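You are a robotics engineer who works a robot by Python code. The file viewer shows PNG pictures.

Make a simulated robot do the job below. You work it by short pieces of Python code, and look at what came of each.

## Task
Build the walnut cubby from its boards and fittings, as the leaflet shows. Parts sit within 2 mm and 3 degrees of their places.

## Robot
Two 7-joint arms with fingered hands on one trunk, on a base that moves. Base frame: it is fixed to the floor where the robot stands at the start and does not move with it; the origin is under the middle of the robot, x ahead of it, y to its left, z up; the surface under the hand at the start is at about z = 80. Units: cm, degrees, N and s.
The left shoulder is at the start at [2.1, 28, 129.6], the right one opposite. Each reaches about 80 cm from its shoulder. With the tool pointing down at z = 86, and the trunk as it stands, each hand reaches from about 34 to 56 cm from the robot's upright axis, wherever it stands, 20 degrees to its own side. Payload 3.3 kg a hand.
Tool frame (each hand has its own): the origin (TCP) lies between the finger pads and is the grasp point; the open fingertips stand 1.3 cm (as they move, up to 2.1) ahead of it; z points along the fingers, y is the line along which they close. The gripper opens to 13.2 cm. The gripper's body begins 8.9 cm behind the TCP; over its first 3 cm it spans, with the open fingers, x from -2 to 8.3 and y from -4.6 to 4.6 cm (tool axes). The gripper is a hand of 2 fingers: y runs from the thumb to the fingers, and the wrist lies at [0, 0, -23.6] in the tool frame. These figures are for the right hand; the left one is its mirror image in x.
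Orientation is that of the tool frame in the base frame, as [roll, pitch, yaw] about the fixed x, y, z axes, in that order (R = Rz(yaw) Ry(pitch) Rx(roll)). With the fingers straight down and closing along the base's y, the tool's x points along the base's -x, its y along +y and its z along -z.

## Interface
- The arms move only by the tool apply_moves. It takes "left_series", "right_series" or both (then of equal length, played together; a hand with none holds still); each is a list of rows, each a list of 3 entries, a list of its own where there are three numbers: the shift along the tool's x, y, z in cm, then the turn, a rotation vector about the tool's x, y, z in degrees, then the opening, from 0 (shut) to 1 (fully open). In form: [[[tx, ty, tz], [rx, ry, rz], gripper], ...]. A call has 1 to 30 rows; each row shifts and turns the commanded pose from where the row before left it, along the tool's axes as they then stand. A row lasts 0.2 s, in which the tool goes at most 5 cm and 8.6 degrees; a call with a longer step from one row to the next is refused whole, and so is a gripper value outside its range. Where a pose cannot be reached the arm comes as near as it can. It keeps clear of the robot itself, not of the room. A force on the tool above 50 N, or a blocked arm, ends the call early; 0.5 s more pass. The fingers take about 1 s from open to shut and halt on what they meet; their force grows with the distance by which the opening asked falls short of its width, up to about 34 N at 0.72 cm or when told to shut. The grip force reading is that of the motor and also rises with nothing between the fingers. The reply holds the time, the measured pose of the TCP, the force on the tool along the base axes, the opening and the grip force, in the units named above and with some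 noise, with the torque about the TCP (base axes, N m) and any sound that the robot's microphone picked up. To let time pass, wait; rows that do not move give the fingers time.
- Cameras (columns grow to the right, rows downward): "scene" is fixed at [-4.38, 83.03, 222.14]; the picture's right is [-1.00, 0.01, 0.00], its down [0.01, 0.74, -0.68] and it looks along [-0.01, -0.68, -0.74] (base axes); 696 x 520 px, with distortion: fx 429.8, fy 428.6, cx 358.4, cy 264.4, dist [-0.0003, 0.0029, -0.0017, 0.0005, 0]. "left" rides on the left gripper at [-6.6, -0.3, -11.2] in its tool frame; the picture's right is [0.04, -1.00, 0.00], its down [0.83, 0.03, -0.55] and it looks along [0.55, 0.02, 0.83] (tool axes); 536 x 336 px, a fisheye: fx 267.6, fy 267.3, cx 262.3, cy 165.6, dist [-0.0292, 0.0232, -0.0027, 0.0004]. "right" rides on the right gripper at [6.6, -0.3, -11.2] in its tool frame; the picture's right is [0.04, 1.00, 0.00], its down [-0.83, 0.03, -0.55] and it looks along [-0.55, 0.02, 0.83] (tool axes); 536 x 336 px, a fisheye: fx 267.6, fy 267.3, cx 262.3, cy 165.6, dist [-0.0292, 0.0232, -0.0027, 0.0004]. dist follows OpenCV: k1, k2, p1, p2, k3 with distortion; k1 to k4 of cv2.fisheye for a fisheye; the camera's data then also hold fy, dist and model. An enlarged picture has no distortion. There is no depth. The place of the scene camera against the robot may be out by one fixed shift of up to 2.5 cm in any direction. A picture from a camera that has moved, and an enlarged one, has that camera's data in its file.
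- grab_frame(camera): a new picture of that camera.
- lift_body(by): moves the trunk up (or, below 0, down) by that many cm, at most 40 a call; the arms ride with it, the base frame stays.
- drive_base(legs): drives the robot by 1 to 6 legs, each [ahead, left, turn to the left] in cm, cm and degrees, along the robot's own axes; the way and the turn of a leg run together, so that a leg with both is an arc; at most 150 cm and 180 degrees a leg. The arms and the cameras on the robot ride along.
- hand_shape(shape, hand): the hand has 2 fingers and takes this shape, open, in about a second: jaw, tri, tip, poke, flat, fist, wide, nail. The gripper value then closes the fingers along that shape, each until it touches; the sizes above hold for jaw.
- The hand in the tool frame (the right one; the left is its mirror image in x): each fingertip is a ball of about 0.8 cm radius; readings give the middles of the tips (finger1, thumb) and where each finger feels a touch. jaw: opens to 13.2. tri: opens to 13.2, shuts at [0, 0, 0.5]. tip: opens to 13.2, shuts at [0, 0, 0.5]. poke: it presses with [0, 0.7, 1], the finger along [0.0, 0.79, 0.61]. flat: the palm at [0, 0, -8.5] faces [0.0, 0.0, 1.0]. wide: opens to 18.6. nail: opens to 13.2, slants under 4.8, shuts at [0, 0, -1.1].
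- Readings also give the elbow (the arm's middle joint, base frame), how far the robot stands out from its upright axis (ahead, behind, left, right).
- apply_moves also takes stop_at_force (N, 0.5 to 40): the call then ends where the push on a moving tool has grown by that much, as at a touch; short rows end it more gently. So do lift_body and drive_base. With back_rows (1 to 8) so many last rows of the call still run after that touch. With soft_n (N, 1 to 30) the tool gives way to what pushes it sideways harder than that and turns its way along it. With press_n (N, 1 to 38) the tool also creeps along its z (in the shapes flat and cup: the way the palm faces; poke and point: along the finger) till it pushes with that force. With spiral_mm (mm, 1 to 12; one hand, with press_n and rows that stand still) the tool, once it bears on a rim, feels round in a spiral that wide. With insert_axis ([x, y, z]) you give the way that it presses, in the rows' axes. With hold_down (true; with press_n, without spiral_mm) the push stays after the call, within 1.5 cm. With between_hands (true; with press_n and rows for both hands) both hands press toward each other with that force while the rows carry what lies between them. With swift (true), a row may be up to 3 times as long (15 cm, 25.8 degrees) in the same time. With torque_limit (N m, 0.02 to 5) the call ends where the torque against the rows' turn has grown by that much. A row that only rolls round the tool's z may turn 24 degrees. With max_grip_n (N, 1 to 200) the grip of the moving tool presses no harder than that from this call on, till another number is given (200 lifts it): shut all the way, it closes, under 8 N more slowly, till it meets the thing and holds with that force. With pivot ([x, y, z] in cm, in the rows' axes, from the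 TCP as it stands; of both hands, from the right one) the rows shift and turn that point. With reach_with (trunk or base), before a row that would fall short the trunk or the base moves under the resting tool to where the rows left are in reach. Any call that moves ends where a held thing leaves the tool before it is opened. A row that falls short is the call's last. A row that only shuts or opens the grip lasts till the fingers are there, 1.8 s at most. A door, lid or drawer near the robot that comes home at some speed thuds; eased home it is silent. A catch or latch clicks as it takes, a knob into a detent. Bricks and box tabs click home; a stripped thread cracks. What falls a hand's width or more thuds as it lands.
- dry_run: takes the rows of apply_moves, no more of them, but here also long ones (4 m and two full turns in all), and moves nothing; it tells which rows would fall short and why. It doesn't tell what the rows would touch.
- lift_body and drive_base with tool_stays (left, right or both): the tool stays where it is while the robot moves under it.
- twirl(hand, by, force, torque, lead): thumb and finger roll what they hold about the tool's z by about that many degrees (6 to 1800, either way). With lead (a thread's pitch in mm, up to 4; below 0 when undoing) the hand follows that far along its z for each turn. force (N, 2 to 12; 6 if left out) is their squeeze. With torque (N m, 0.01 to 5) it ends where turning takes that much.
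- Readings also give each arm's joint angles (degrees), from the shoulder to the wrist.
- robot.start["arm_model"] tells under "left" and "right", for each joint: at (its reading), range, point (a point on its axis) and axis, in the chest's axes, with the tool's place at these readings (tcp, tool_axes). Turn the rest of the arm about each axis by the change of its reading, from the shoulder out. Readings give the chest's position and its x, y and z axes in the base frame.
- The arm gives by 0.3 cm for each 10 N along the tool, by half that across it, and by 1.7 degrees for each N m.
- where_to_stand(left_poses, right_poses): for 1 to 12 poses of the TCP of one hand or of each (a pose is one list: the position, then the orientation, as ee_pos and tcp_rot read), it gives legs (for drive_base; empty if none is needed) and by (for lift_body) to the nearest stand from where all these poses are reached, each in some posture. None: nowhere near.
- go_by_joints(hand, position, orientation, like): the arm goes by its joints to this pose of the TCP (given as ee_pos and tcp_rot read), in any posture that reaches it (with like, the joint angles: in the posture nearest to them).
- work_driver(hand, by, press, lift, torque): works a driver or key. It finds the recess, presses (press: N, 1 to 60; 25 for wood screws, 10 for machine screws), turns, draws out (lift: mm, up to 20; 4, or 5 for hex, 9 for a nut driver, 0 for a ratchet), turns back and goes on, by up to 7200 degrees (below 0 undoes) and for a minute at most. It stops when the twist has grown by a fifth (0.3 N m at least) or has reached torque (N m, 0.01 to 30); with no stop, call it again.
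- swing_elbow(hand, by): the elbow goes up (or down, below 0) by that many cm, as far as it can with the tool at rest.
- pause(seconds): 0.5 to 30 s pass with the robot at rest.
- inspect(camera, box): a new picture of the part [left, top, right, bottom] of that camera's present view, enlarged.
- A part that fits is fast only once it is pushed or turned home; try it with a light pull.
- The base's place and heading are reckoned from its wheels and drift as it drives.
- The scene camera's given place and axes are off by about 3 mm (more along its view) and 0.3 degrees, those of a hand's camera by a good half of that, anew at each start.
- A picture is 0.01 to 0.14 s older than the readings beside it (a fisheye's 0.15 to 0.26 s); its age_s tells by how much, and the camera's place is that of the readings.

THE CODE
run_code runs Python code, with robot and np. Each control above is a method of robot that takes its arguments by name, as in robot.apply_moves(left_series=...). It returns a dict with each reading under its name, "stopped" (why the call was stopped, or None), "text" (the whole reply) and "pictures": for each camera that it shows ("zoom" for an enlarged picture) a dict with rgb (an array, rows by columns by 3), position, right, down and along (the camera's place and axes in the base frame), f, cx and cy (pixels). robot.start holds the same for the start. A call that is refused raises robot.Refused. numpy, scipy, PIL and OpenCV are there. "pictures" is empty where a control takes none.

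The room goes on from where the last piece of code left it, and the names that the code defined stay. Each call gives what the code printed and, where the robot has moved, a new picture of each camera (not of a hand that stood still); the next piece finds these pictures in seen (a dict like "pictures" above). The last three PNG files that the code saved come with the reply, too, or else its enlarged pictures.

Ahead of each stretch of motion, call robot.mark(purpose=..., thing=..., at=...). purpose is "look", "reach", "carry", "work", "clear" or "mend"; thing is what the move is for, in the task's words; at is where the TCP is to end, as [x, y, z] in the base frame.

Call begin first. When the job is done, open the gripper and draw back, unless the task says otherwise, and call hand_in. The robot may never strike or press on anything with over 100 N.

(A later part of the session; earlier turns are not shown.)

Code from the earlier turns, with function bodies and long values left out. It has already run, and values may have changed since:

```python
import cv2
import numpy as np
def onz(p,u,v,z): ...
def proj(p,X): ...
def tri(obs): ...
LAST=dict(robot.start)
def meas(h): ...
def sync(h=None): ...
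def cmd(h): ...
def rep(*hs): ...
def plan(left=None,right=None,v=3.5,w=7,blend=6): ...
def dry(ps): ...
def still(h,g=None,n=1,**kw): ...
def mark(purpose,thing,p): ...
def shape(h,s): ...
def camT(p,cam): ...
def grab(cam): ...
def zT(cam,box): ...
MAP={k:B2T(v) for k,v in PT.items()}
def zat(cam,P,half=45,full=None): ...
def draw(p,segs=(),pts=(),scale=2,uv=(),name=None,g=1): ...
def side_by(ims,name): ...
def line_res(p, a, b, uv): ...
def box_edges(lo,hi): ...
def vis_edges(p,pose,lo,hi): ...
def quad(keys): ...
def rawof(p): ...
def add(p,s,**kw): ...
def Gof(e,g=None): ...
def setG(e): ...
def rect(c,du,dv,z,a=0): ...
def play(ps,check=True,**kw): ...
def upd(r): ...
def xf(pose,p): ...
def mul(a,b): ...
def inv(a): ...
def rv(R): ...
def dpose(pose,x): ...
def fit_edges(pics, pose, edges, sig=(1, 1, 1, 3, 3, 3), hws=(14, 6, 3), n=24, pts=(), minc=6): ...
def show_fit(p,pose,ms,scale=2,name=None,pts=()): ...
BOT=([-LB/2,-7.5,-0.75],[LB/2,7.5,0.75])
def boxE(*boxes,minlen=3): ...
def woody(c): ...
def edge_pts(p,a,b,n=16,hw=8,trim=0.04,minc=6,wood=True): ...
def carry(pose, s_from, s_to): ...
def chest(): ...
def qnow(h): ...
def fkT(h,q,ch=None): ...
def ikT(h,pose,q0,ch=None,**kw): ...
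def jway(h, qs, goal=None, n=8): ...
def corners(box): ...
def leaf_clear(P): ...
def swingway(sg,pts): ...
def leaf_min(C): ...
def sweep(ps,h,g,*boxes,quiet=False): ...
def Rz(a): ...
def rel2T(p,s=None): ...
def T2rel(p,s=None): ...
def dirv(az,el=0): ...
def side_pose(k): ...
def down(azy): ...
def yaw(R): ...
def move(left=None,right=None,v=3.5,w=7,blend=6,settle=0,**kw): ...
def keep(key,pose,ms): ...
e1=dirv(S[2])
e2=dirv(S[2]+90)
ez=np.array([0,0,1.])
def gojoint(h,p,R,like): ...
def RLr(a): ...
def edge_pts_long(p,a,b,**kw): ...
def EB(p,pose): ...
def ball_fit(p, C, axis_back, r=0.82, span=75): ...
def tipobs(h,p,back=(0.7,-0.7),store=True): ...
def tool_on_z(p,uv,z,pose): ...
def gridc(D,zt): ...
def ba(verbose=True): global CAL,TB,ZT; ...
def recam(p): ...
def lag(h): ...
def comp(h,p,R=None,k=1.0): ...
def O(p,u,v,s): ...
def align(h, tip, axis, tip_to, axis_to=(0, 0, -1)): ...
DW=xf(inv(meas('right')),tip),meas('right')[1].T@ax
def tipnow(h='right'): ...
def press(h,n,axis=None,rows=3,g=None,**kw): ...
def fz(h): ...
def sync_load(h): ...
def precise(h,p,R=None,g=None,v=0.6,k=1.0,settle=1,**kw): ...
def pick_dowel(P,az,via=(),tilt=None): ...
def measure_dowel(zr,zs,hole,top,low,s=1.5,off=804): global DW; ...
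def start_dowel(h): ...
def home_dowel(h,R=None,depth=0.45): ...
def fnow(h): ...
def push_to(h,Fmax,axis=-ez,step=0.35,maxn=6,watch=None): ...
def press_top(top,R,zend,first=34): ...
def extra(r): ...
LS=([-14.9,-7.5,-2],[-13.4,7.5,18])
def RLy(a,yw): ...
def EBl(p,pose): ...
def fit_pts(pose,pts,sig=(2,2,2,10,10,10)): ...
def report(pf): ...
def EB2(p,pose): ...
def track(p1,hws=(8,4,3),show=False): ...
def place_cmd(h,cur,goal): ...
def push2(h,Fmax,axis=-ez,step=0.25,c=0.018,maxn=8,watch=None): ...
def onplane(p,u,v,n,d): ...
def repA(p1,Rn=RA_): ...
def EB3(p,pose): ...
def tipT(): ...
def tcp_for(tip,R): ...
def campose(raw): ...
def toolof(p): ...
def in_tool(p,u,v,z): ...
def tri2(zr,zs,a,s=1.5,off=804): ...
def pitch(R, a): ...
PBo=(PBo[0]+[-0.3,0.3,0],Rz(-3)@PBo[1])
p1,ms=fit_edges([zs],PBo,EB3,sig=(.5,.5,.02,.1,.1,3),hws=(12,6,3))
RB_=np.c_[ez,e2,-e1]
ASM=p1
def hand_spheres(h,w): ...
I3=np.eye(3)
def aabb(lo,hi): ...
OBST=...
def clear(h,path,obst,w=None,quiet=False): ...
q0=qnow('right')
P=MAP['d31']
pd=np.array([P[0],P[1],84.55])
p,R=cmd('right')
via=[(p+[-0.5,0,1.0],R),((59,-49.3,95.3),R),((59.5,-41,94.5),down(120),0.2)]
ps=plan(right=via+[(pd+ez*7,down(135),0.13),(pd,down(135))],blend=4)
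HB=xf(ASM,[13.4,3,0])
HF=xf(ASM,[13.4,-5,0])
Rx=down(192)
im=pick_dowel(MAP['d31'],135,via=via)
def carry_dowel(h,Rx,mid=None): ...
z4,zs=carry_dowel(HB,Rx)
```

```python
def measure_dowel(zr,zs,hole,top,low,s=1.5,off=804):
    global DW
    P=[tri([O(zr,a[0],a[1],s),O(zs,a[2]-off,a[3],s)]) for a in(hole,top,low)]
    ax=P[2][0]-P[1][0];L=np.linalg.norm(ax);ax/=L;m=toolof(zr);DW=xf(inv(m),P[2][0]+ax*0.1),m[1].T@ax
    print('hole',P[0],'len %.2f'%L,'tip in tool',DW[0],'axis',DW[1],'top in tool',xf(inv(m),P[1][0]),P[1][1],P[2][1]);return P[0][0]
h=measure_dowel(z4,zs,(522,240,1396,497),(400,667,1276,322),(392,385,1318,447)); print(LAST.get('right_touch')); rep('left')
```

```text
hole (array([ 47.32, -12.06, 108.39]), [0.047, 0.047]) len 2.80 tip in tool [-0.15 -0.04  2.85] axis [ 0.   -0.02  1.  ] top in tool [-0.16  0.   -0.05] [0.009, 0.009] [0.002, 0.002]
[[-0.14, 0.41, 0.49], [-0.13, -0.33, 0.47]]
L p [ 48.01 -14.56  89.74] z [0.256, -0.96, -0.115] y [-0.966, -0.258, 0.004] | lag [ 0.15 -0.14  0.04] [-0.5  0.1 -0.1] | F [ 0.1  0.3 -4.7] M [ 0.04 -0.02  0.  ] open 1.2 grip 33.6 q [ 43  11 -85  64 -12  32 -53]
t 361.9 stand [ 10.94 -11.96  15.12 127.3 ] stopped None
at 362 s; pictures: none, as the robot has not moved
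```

```python
def find_hole(z,h,rad=0.42,search=0.7):
    c=proj(z,h)[0]; sc=z['f']/((h-z['position'])@z['along']); g=cv2.GaussianBlur(z['rgb'].astype(np.float32).mean(2),(0,0),1.5)
    thr=np.percentile(g,50)*0.42; m=(g<thr).astype(np.uint8); k=max(3,int(sc*0.25)|1)
    m=cv2.morphologyEx(m,cv2.MORPH_OPEN,cv2.getStructuringElement(cv2.MORPH_ELLIPSE,(k,k)))
    n,lab,st_,cen=cv2.connectedComponentsWithStats(m); best=None
    for i in range(1,n):
        if np.linalg.norm(cen[i]-c)<search*sc and 0.3<st_[i,4]/(np.pi*(rad*sc)**2)<1.6 and(best is None or st_[i,4]>st_[best,4]): best=i
    if best is None: return None,None
    return onz(z,*(cen[best]+0.5),h[2]),st_[best,2:4]/sc
def dowel_err(h):
    z=zT('right',[232,100,292,160]); hh,sz=find_hole(z,h); t=toolof(z); tip=xf(t,DW[0]); 
    if hh is None: hh=h; print('  hole not found')
    print('  hole',hh,'size',sz,'tip-hole',tip-hh); return z,hh,tip-hh
pl,Rl=cmd('left'); p,R=cmd('right'); h=np.array([47.55,-12.06,108.36]); tip=xf(toolof(z4),DW[0]); e=tip-h
mark('work','dowel',h+ez*1.8)
move(left=[(pl-ez*0.22,Rl)],right=[(p-[e[0],e[1],e[2]-0.9],R)],v=0.5,settle=2); rep('left','right')
z,h,e=dowel_err(h); draw(z,pts=[h,xf(toolof(z),DW[0])],scale=1.3,name='a.png')
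```

```text
L p [ 48.01 -14.56  89.7 ] z [0.254, -0.961, -0.111] y [-0.967, -0.256, 0.003] | lag [ 0.15 -0.14  0.22] [-0.6  0.  -0.2] | F [-0.4  0.3  2.5] M [-0.04 -0.01 -0.02] open 1.2 grip 34.2 q [ 43  11 -85  63 -12  33 -53]
R p [ 47.34 -12.4  112.22] z [0.001, 0.002, -1.0] y [-0.979, -0.205, -0.002] | lag [0.17 0.04 0.16] [ 0.1 -0.1 -0.2] | F [-0.   0.1  0.2] M [-0.03  0.01 -0.01] open 0.46 grip 5.5 q [ 131    7 -109  100  -69   37    6]
t 363.1 stand [ 10.94 -11.96  15.12 127.18] stopped None
  hole [ 47.12 -12.22 108.36] size [0.68 0.46] tip-hole [0.13 0.11 0.96]
at 363 s; pictures: scene, right, a.png
```

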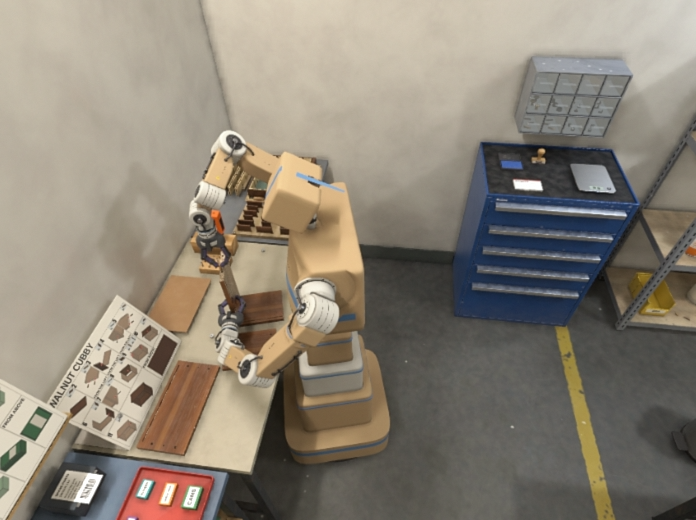

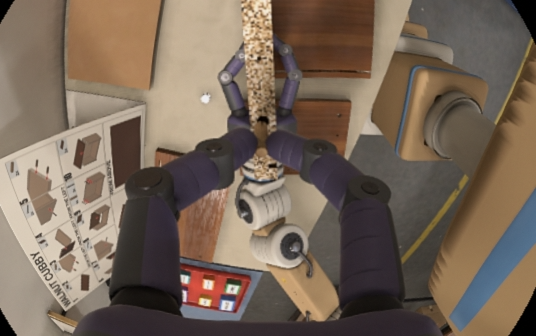

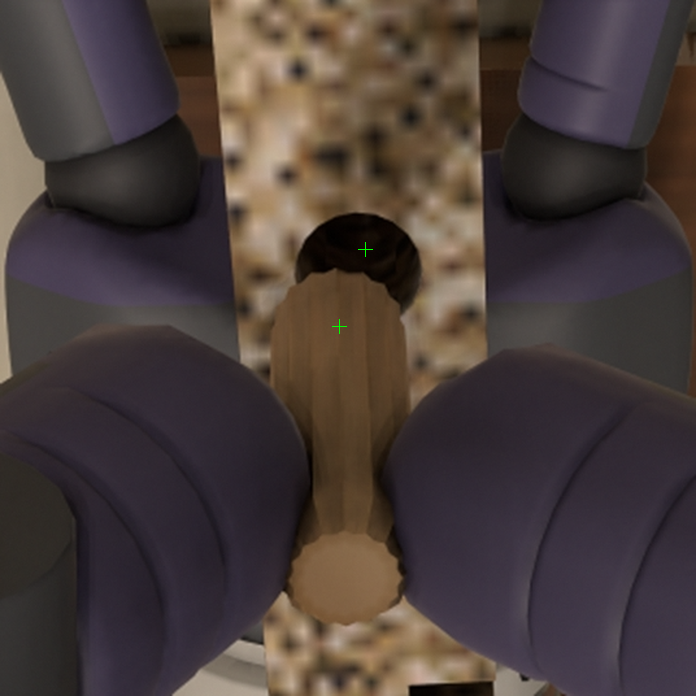

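```python
h=onz(z,359/1.3,274/1.3,108.36); e=xf(toolof(z),DW[0])-h; print(h,e)
def insert_dowel(h,e,depth=0.95):
    p,R=cmd('right'); p1_=p-[e[0],e[1],e[2]-0.25]
    r=move(right=[(p1_,R),(p1_-ez*(0.25+depth),R)],v=0.3,blend=0.05,stop_at_force=12,settle=1); rep('right'); print(LAST.get('right_touch'))
    z=zT('right',[232,100,292,160]); zs=zat('scene',[h+ez*1.5],6); tip=xf(toolof(z),DW[0]); print('tip-hole',tip-h)
    side_by([draw(z,scale=1.5,pts=[h,tip]),draw(zs,scale=1.5,pts=[h])],'a.png'); return z,zs
z4,zs=insert_dowel(h,e)
```

```text
[ 47.12 -12.04 108.36] [ 0.14 -0.06  0.96]
R p [ 47.28 -12.39 110.53] z [0.001, 0.002, -1.0] y [-0.979, -0.203, -0.002] | lag [ 0.24 -0.01  0.38] [ 0.1 -0.1 -0.3] | F [-0.9 -1.2  8.1] M [-0.    0.03  0.01] open 0.58 grip 13.2 q [ 129    7 -109  101  -68   34    8]
t 365.3 stand [ 10.94 -11.96  15.12 127.19] stopped None
[[-0.06, 0.53, 0.34], [-0.09, -0.33, 0.39]]
tip-hole [ 0.11 -0.03 -0.85]
at 365 s; pictures: scene, right, a.png
```

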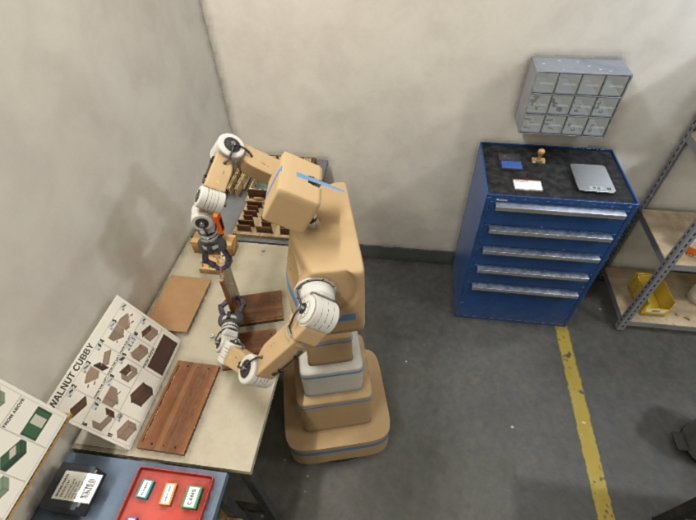

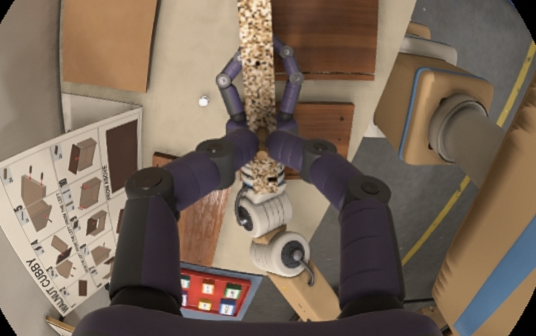

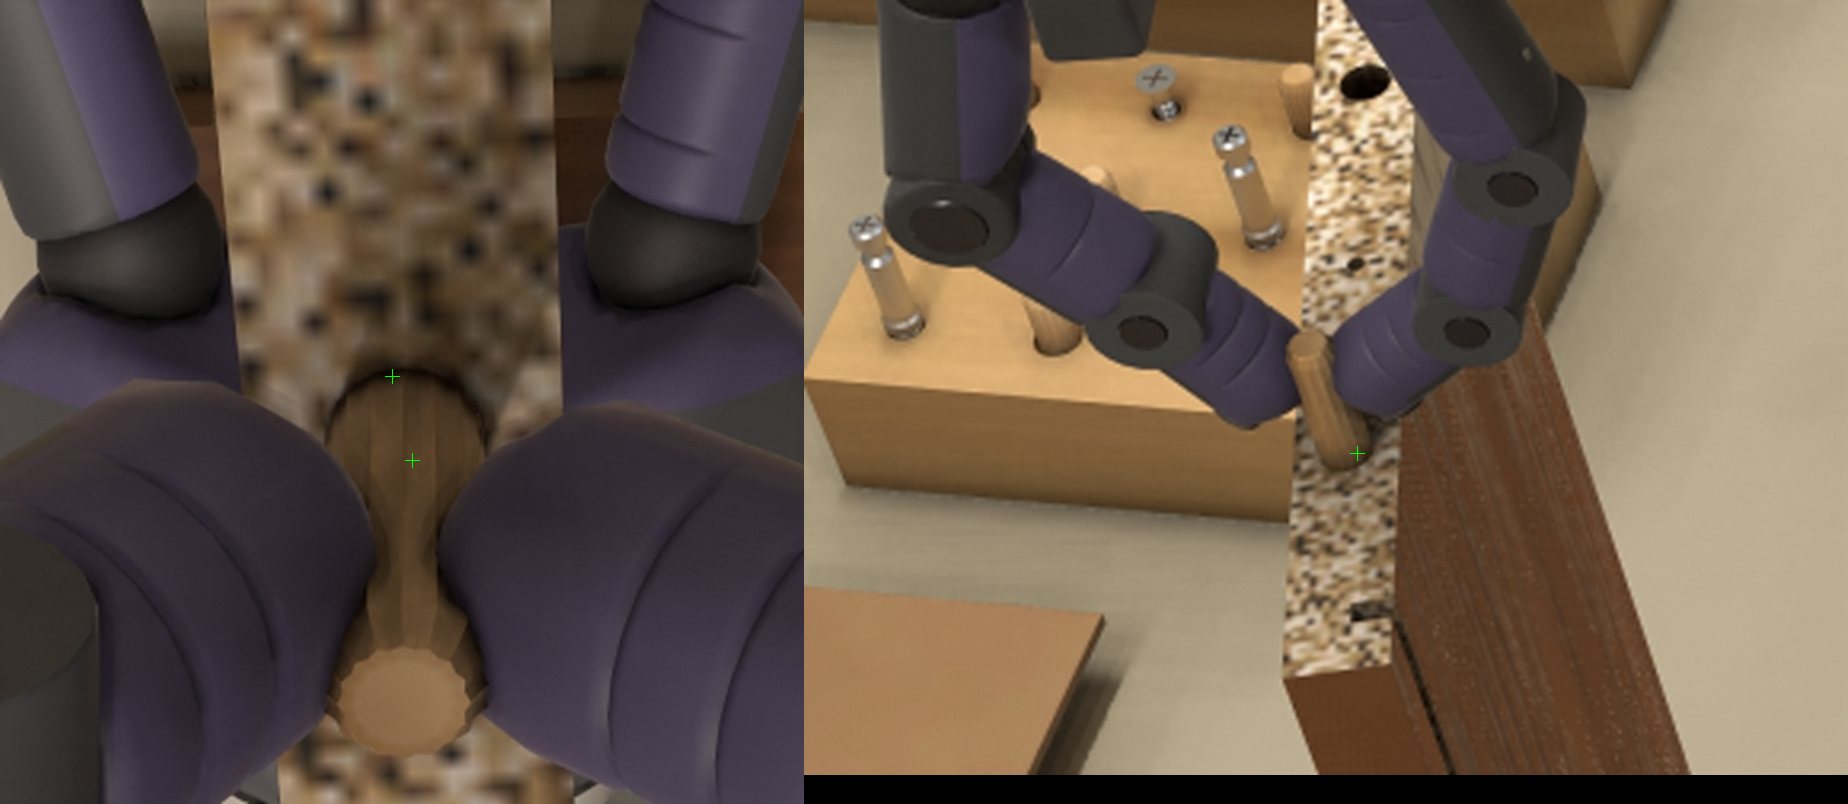

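```python
top=tri2(z4,zs,(405,702,1308,345)); print(top); top=top[0]
def home_top(top,zface):
    off=toolof(grab('right'))[0]-meas('right')[0]
    p,R=cmd('right'); m=meas('right')[0]; up=p+[top[0]-m[0]-off[0],top[1]-m[1]-off[1],top[2]+1.7-m[2]]*np.array([0.5,0.5,1])
    play({'right':[(p,R,0.11),(p+(up-p)*0.15,R,0.11),(p+(up-p)*0.65,R,0.11),(up,R,0.11),(up,R,0.0),(up,R,0.0),(up,R,0.0)]},check=False,max_grip_n=15)
    press_top(top,R,zface+1.0); rep('left','right')
home_top(top,108.36)
p,R=cmd('right'); m=meas('right')[0]; mark('clear','dowel',m+ez*2.5)
move(right=[(m+ez*2.5,R,0.13)],v=1.5,settle=1); sync('right')
zs=zat('scene',[h+ez*0.5],6); z4=zT('right',[232,100,292,160]); side_by([draw(z4,scale=1.5,pts=[h+ez*0.9]),draw(zs,scale=1.5,pts=[h+ez*0.9])],'a.png')
```

```text
(array([ 47.25, -12.09, 110.79]), [0.071, 0.071])
  above [ 0.07 -0.07  1.21]
  on [-0.08  0.03  1.26]
pressed [ 0.11  0.1  -1.29] mean [-1.22, -0.73, 20.69]
  left to go 0.60 [-1.74  0.17 30.  ] [[0.07, 0.44, 0.92], [0.16, -0.04, 0.71]]
  step 0.35 went 0.23 [ 47.19 -11.81 110.53] F [-0.14  1.8  32.7 ] [[0.15, 0.4, 0.72], [0.13, -0.02, 0.79]]
  step 0.35 went 0.26 [ 47.53 -11.86 110.27] F [ 2.21  1.61 36.2 ] [[0.19, 0.48, 0.7], [0.12, -0.04, 0.67]]
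  step 0.35 went 0.20 [ 47.23 -11.92 110.07] F [ 3.37  1.96 39.8 ] [[0.23, 0.43, 0.71], [0.11, 0.07, 0.59]]
  step 0.24 went 0.15 [ 47.46 -11.79 109.92] F [ 3.4   1.77 42.7 ] [[0.24, 0.6, 0.76], [0.17, 0.07, 0.54]]
  left to go -0.24
L p [ 47.97 -14.54  89.69] z [0.256, -0.96, -0.113] y [-0.966, -0.258, 0.003] | lag [ 0.11 -0.13  0.21] [-0.5  0.  -0.1] | F [-0.3 -1.7  2.3] M [-0.06 -0.03  0.04] open 1.18 grip 33.9 q [ 43  10 -85  62 -12  33 -53]
R p [ 47.46 -11.79 109.92] z [0.009, 0.011, -1.0] y [-0.98, -0.2, -0.01] | lag [0.04 0.03 1.27] [0. 0. 0.] | F [ 3.4  1.8 42.7] M [-0.06  0.07 -0.01] open 0.09 grip 4.8 q [ 127    7 -109  101  -68   32    8]
t 375.7 stand [ 10.94 -11.96  15.12 127.2 ] stopped None
at 377 s; pictures: scene, right, a.png
```

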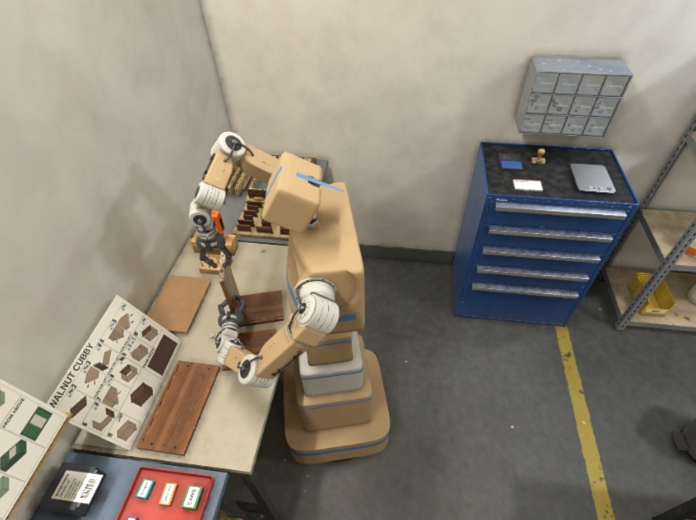

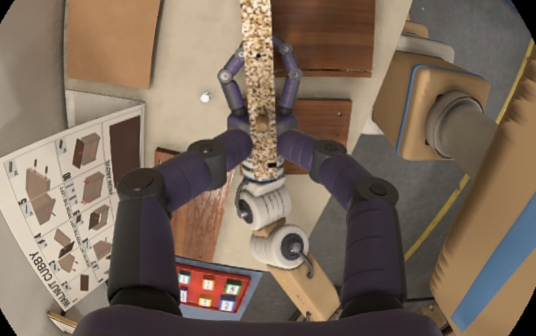

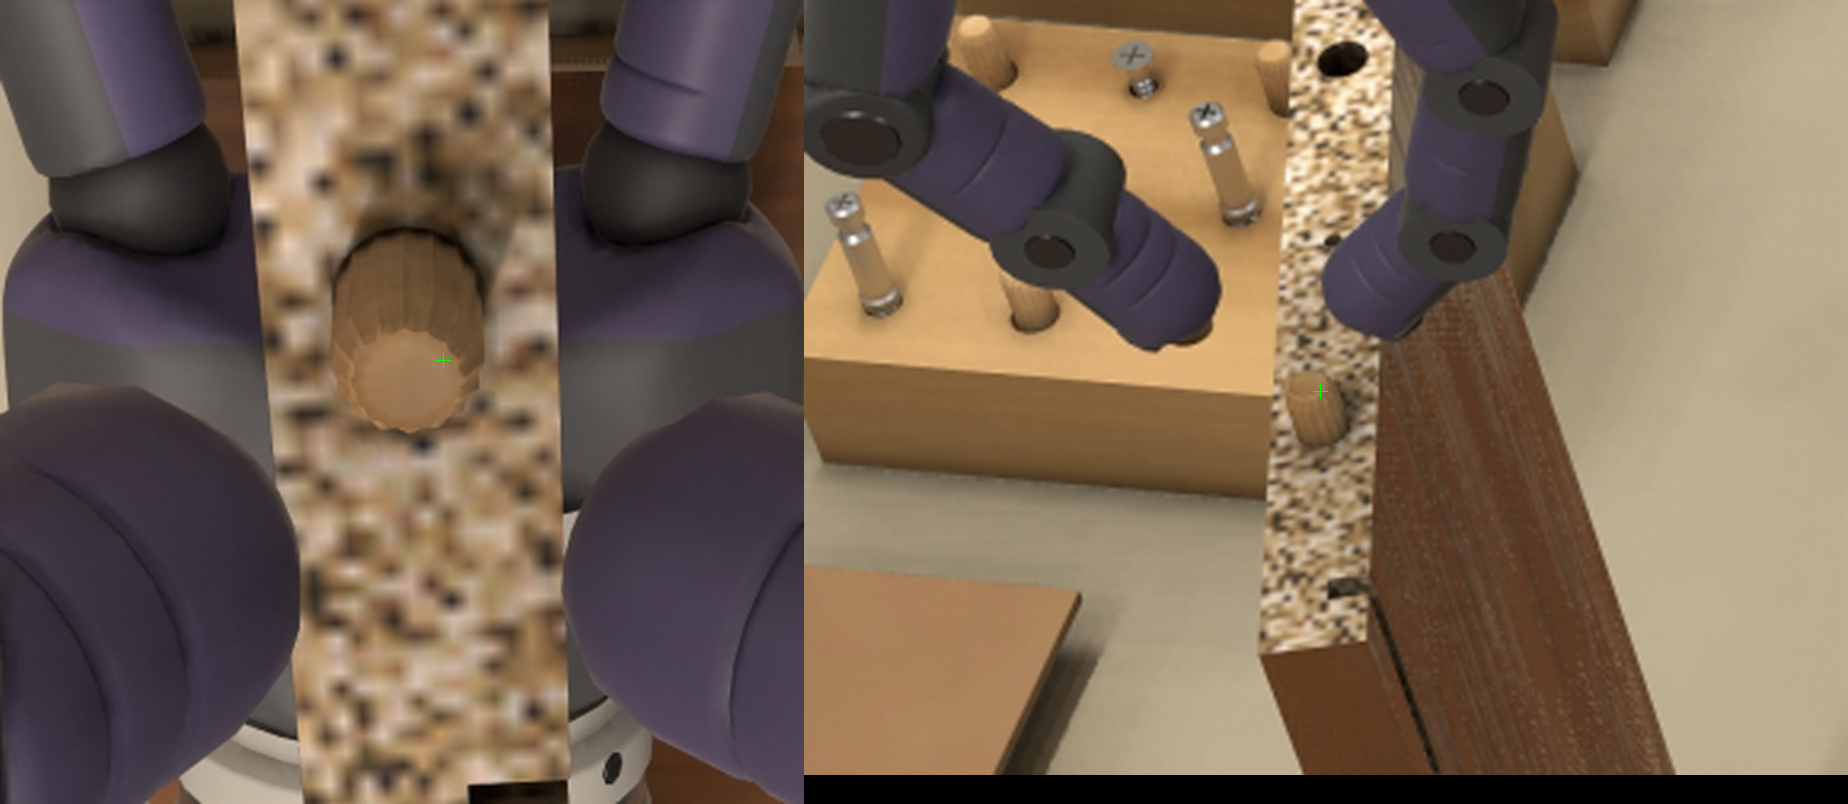

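```python
a=tri2(z4,zs,(405,381,1305,387)); b=tri2(z4,zs,(408,299,1322,425)); print(a,b,a[0]-b[0])
HFm=onz(zs,(1342-804)/1.5,59/1.5,108.36); print(HFm, onz(zs,(1322-804)/1.5,425/1.5,108.36))
assert a[0][2]-b[0][2]<1.1
HF=HFm+[b[0][0],b[0][1],0]-onz(zs,(1322-804)/1.5,425/1.5,108.36)*[1,1,0]
p,R=cmd('right'); via=[(p+[4,-3,1],R,0.13),((60,-30,103),down(155))]
ps=plan(right=via+[(np.array([67.22,-38.41,91.5]),down(135))],blend=4); clear('right',ps['right'],OBST|{'bot':(ASM,BOT)})
im=pick_dowel(MAP['d21'],135,via=via); im.save('pick.png')
assert 0.3<LAST['right_opening']<1.0
z4,zs=carry_dowel(HF,Rx); print(LAST.get('right_touch'))
```

```text
(array([ 47.3 , -11.97, 109.43]), [0.0, 0.0]) (array([ 47.29, -12.01, 108.51]), [0.009, 0.009]) [0.02 0.05 0.92]
[ 49.64 -19.72 108.36] [ 47.36 -12.14 108.36]
right {'driver': (2.0, 13, [6.6, -0.3, -11.4]), 'manual': (5.5, 13, [0.0, -4.3, -4.5]), 'bot': (1.5, 4, [0.0, 2.9, -1.5])}
at dowel [-0.11 -0.11  0.1 ]
0.55 12.7 [[-0.08, 0.36, 0.53], [-0.12, -0.45, 0.38]]
R p [ 49.59 -19.49 112.52] z [-0.006, -0.007, -1.0] y [-0.977, -0.212, 0.007] | lag [ 0.02  0.1  -0.04] [-0.4  0.3  0.2] | F [ 0.4 -0.2  0.7] M [-0.    0.02 -0.03] open 0.41 grip 5.9 q [ 134   19 -115  108  -69   37    0]
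t 389.1 stand [ 10.94 -11.96  15.12 127.27] stopped None
[[-0.11, 0.34, 0.45], [-0.08, -0.34, 0.47]]
at 389 s; pictures: scene, right, pick.png, a.png
```

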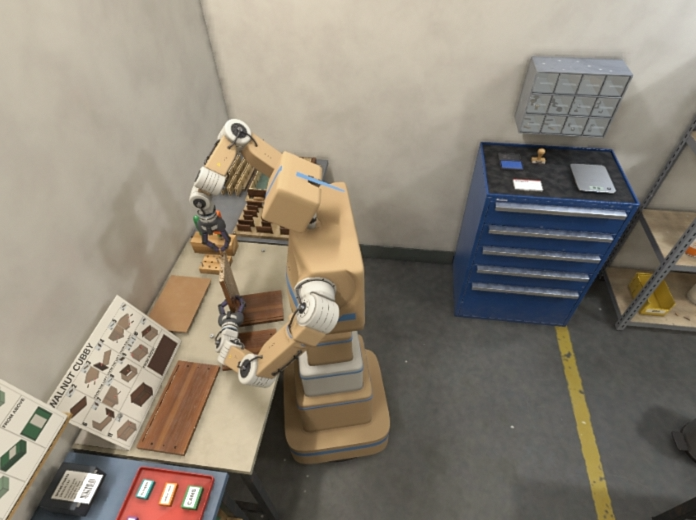

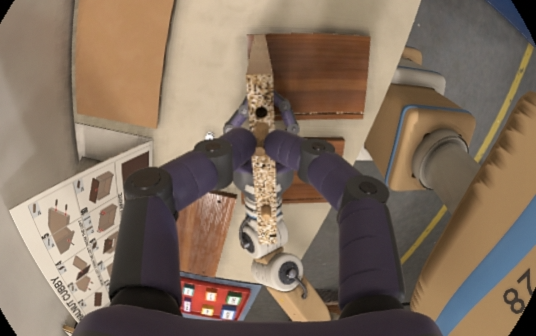

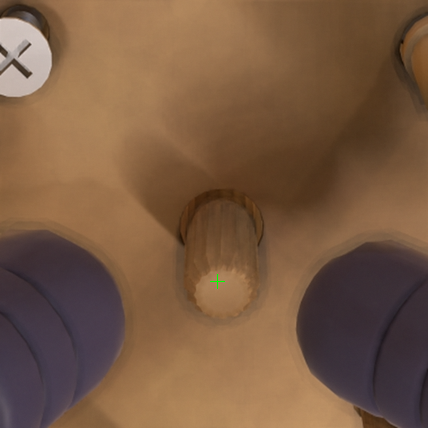

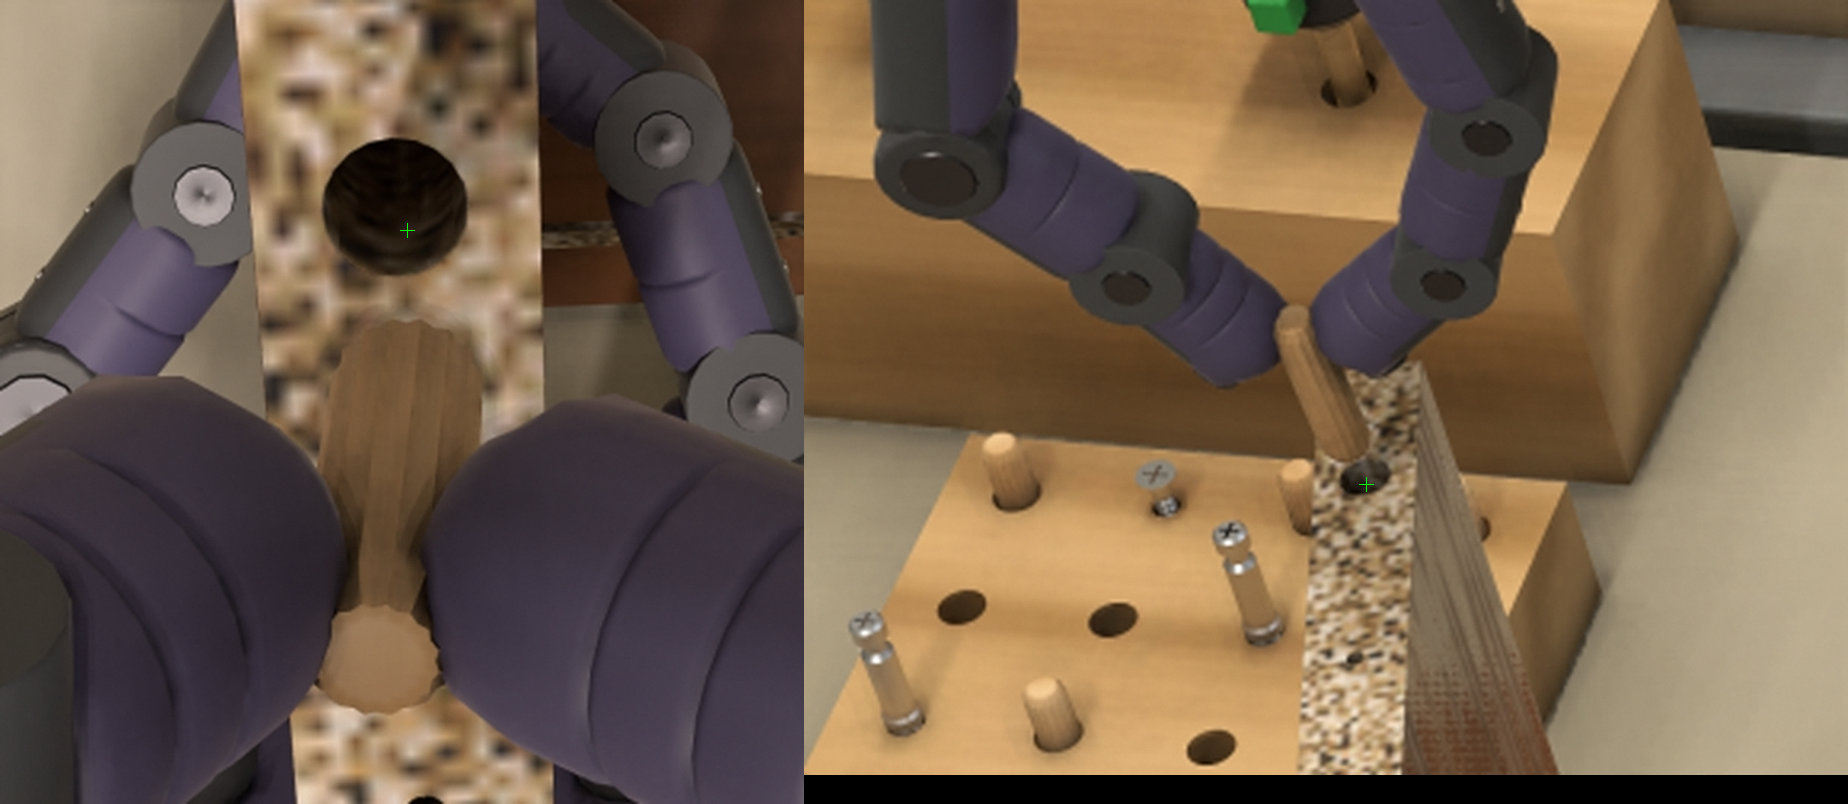

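```python
h=measure_dowel(z4,zs,(396,207,1365,477),(382,659,1294,318),(403,392,1342,443))
t=toolof(z4); tip=xf(t,DW[0]); print('tip-hole',tip-h,'axis',t[1]@DW[1])
q,Q=align('right',tip,t[1]@DW[1],h+ez*0.6); mark('work','dowel',h+ez*1.8)
move(right=[(q,Q)],v=0.5,w=1.5,settle=2)
z=zT('right',[232,100,292,160]); e=xf(toolof(z),DW[0])-h; print(e); draw(z,pts=[h,h+e],scale=1,name='b.png')
z4,zs=insert_dowel(h,e)
```

```text
hole (array([ 49.65, -19.72, 108.39]), [0.015, 0.015]) len 2.77 tip in tool [-0.21  0.01  2.88] axis [-0.02  0.03  1.  ] top in tool [-0.16 -0.08  0.01] [0.011, 0.011] [0.005, 0.005]
tip-hole [-0.13  0.48  1.19] axis [-0.04  0.   -1.  ]
[-0.01  0.13  0.62]
R p [ 49.72 -20.21 110.43] z [0.037, -0.006, -0.999] y [-0.977, -0.209, -0.035] | lag [ 0.12 -0.03  0.02] [-0.2  0.1  0. ] | F [ 0.1 -4.   5.9] M [ 0.01  0.01 -0.02] open 0.5 grip 13.1 q [ 132   21 -115  113  -68   30    3]
t 392.1 stand [ 10.94 -11.96  15.12 127.23] stopped None
[[-0.28, 0.31, 0.33], [-0.31, -0.35, 0.32]]
tip-hole [ 0.07 -0.27 -0.71]
at 392 s; pictures: scene, right, b.png, a.png
```

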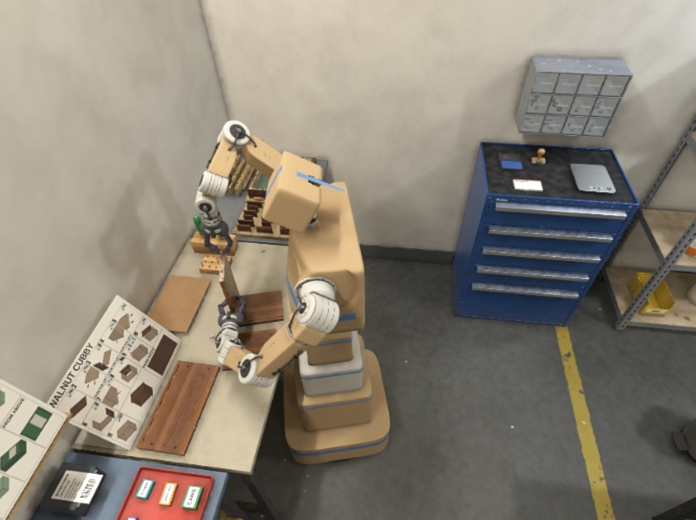

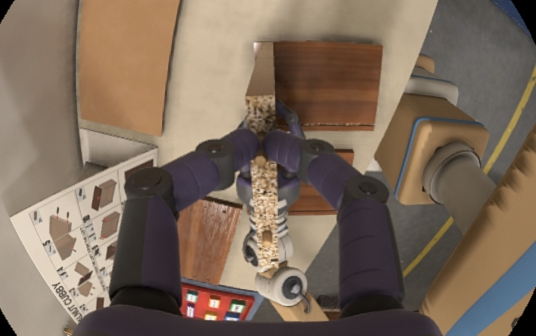

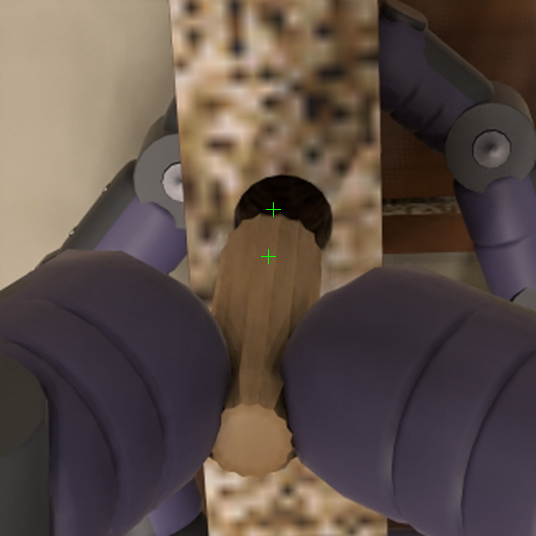

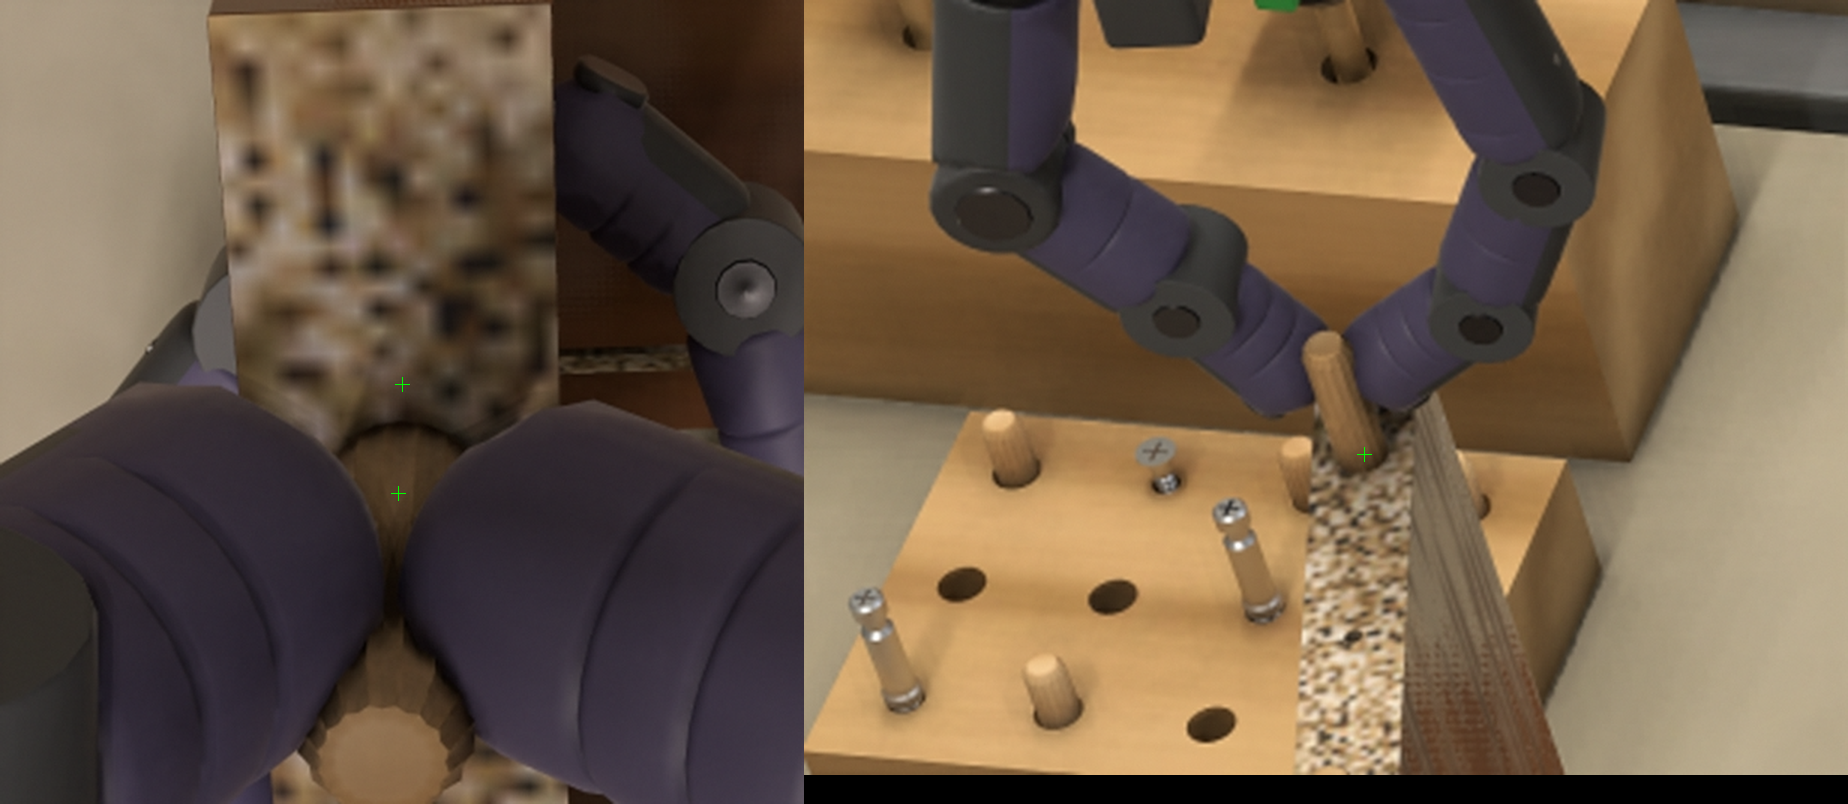

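```python
top=tri2(z4,zs,(386,755,1324,347)); print(top); top=top[0]
def home_top(top,zface,Rn):
    t=toolof(grab('right'))[0]
    p,R=cmd('right'); up=p+(top+ez*1.75-t)
    play({'right':[(p,R,0.11),(p+(up-p)*0.15,R,0.11),(p+(up-p)*0.65,Rn,0.11),(up,Rn,0.11),(up,Rn,0.0),(up,Rn,0.0),(up,Rn,0.0)]},check=False,max_grip_n=15)
    press_top(top,Rn,zface+1.0); rep('left','right')
home_top(top,108.36,Rx)
p,R=cmd('right'); m=meas('right')[0]; mark('clear','dowel',m+ez*2.5)
move(right=[(m+ez*2.5,R,0.13)],v=1.5,settle=1); sync('right')
zs=zat('scene',[h+ez*0.5],6); z4=zT('right',[232,100,292,160]); side_by([draw(z4,scale=1.5,pts=[h+ez*0.9]),draw(zs,scale=1.5,pts=[h+ez*0.9])],'a.png')
```

```text
(array([ 49.65, -19.69, 110.85]), [0.033, 0.033])
  above [0.01 0.02 1.53]
  on [0.04 0.09 1.27]
pressed [ 0.02  0.16 -1.39] mean [-0.29, 0.57, 20.46]
  left to go 0.57 [ 0.2   0.03 30.6 ] [[0.3, 0.38, 1.06], [0.3, -0.19, 1.0]]
  step 0.35 went 1.05 [ 49.62 -19.3  109.68] F [-2.03  5.38 14.5 ] None
  left to go -0.48
L p [ 48.07 -14.68  90.  ] z [0.259, -0.96, -0.11] y [-0.965, -0.261, 0.002] | lag [ 0.21 -0.27  0.52] [-0.7 -0.1  0.1] | F [ 3.1 -3.5  3.8] M [-0.03 -0.01  0.05] open 1.14 grip 34.5 q [ 43  10 -85  63 -12  33 -53]
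R p [ 49.62 -19.3  109.68] z [0.003, 0.002, -1.0] y [-0.978, -0.21, -0.003] | lag [-0.02  0.05  0.72] [0. 0. 0.] | F [-2.   5.4 14.5] M [ 0.02  0.06 -0.02] open 0.0 grip 14.8 q [ 130   20 -114  110  -68   31    2]
t 400.0 stand [ 10.94 -11.96  15.12 127.24] stopped None
at 401 s; pictures: scene, right, a.png
```

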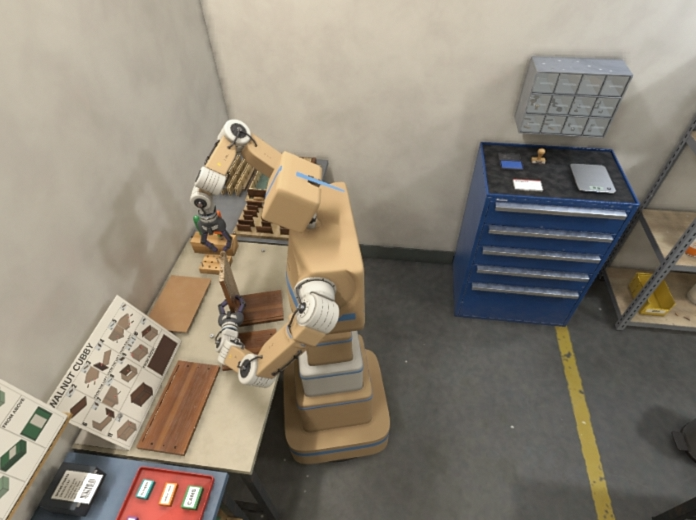

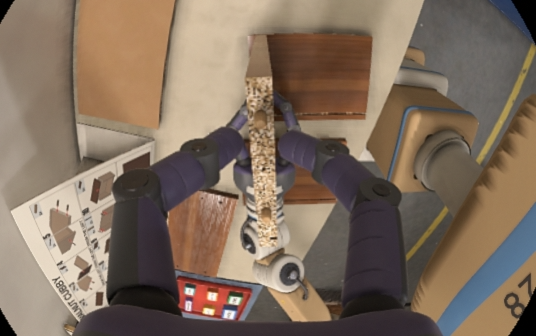

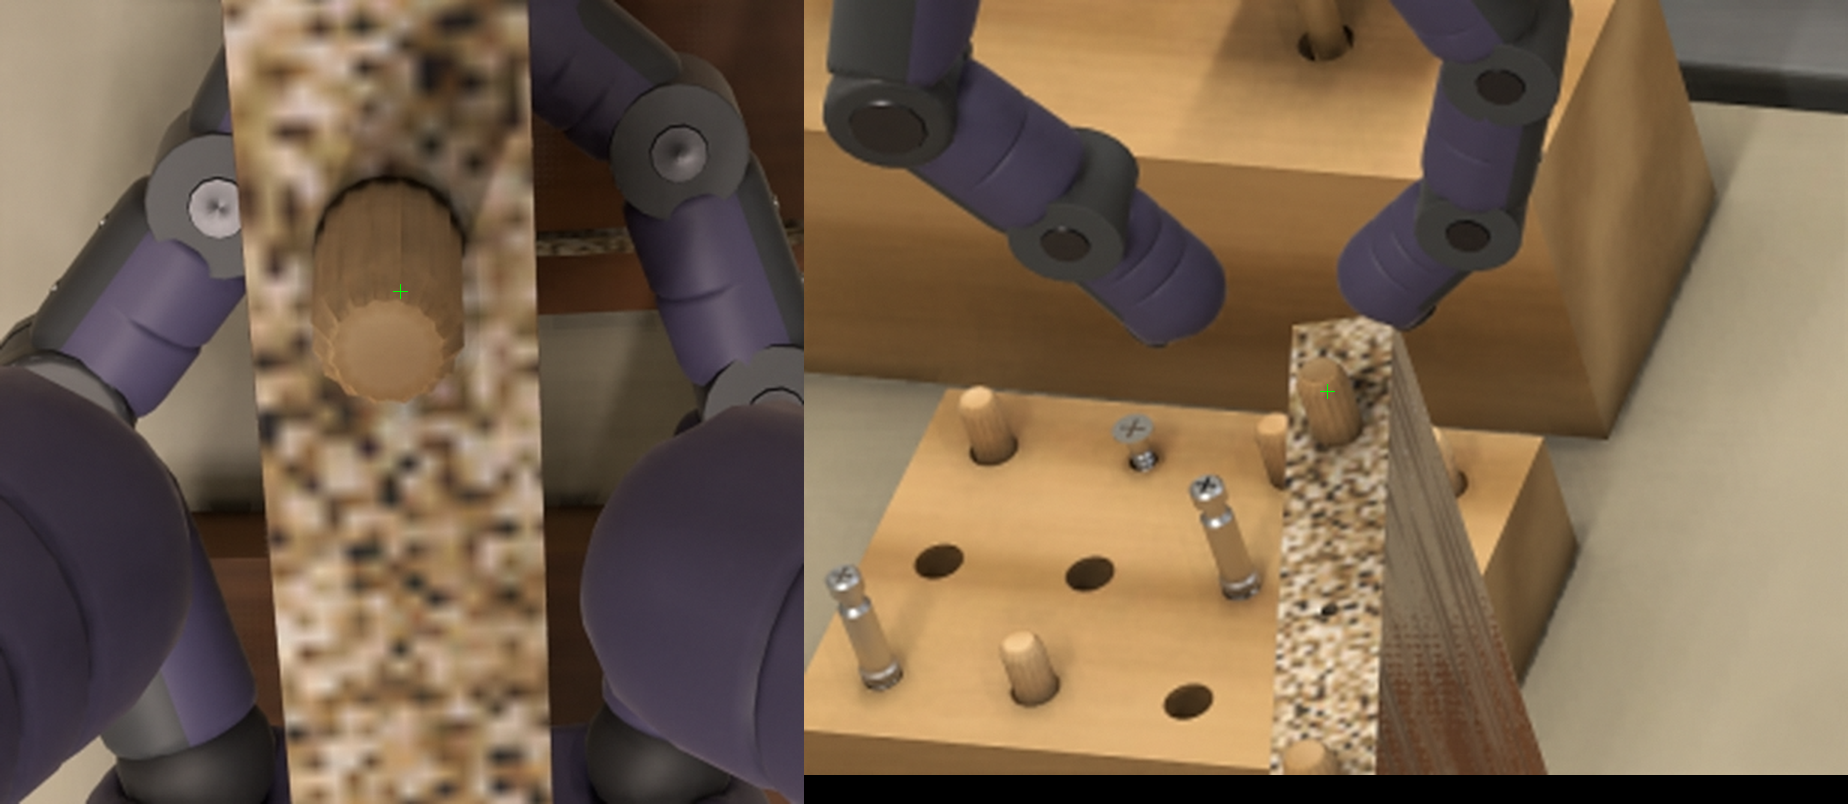

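```python
a=tri2(z4,zs,(389,352,1317,372)); b=tri2(z4,zs,(389,248,1336,425)); print(a,b,a[0]-b[0]); top=a[0]
def touch_x(h='right'):
    t=LAST.get(h+'_touch'); 
    return None if not t else float(np.mean([p[0] for p in t if p is not None]))
def press_top2(top,Rn,zface,Fmax=44,bias=np.zeros(3)):
    mark('work','dowel',[top[0],top[1],zface+1.7])
    t=toolof(grab('right'))[0]; p,R=cmd('right'); tgt=p+(top+bias+ez*1.45-t)
    move(right=[(tgt+ez*0.3,Rn,0.0),(tgt,Rn,0.0)],v=0.8,blend=0.1,settle=1,max_grip_n=15)
    t=toolof(grab('right'))[0]; e=t-top-bias; print('  over top',t-top); p=cmd('right')[0]-e*[0.7,0.7,0]
    for i in range(12):
        F=fnow('right')[2]; d=0.6 if F<3 else min(0.55,0.035*(Fmax-F)+0.06); x=touch_x() if F>3 else None
        if x is not None: p=p+Rn[:,0]*np.clip(x,-0.25,0.25)*0.8
        n=3; p0=cmd('right')[0]; p=p-ez*d
        r=play({'right':[(p0+(p-p0)*min(1,(k+1)/2),Rn,0.) for k in range(n)]},check=False)
        zt_=meas('right')[0][2]-zface; print('  h %.2f'%zt_,'F',fnow('right'),LAST.get('right_touch'))
        if r['stopped'] or fnow('right')[2]>Fmax-2 or zt_<1.55: break
    sync_load('right')
press_top2(top,Rx,108.36,bias=np.array([0.03,-0.12,0]))
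p,R=cmd('right'); m=meas('right')[0]; mark('clear','dowel',m+ez*2.5)
move(right=[(m+ez*2.5,R,0.13)],v=1.5,settle=1); sync('right')
zs=zat('scene',[h+ez*0.5],6); z4=zT('right',[232,100,292,160]); side_by([draw(z4,scale=1.5,pts=[h+ez*0.9]),draw(zs,scale=1.5,pts=[h+ez*0.9])],'a.png')
```

```text
(array([ 49.67, -19.62, 109.83]), [0.013, 0.013]) (array([ 49.68, -19.66, 108.58]), [0.016, 0.016]) [-0.01  0.04  1.24]
  over top [-0.03 -0.05  1.25]
  h 2.39 F [-0.9  -1.53  6.5 ] None
  h 2.31 F [-1.3  -0.07 17.1 ] None
  h 1.97 F [-1.11  0.76 26.9 ] [[0.3, 0.5, 0.75], [0.19, 0.01, 0.85]]
  h 1.15 F [-1.44  6.26 19.3 ] [[-0.14, 0.36, 0.85], None]
at 407 s; pictures: scene, right, a.png
```

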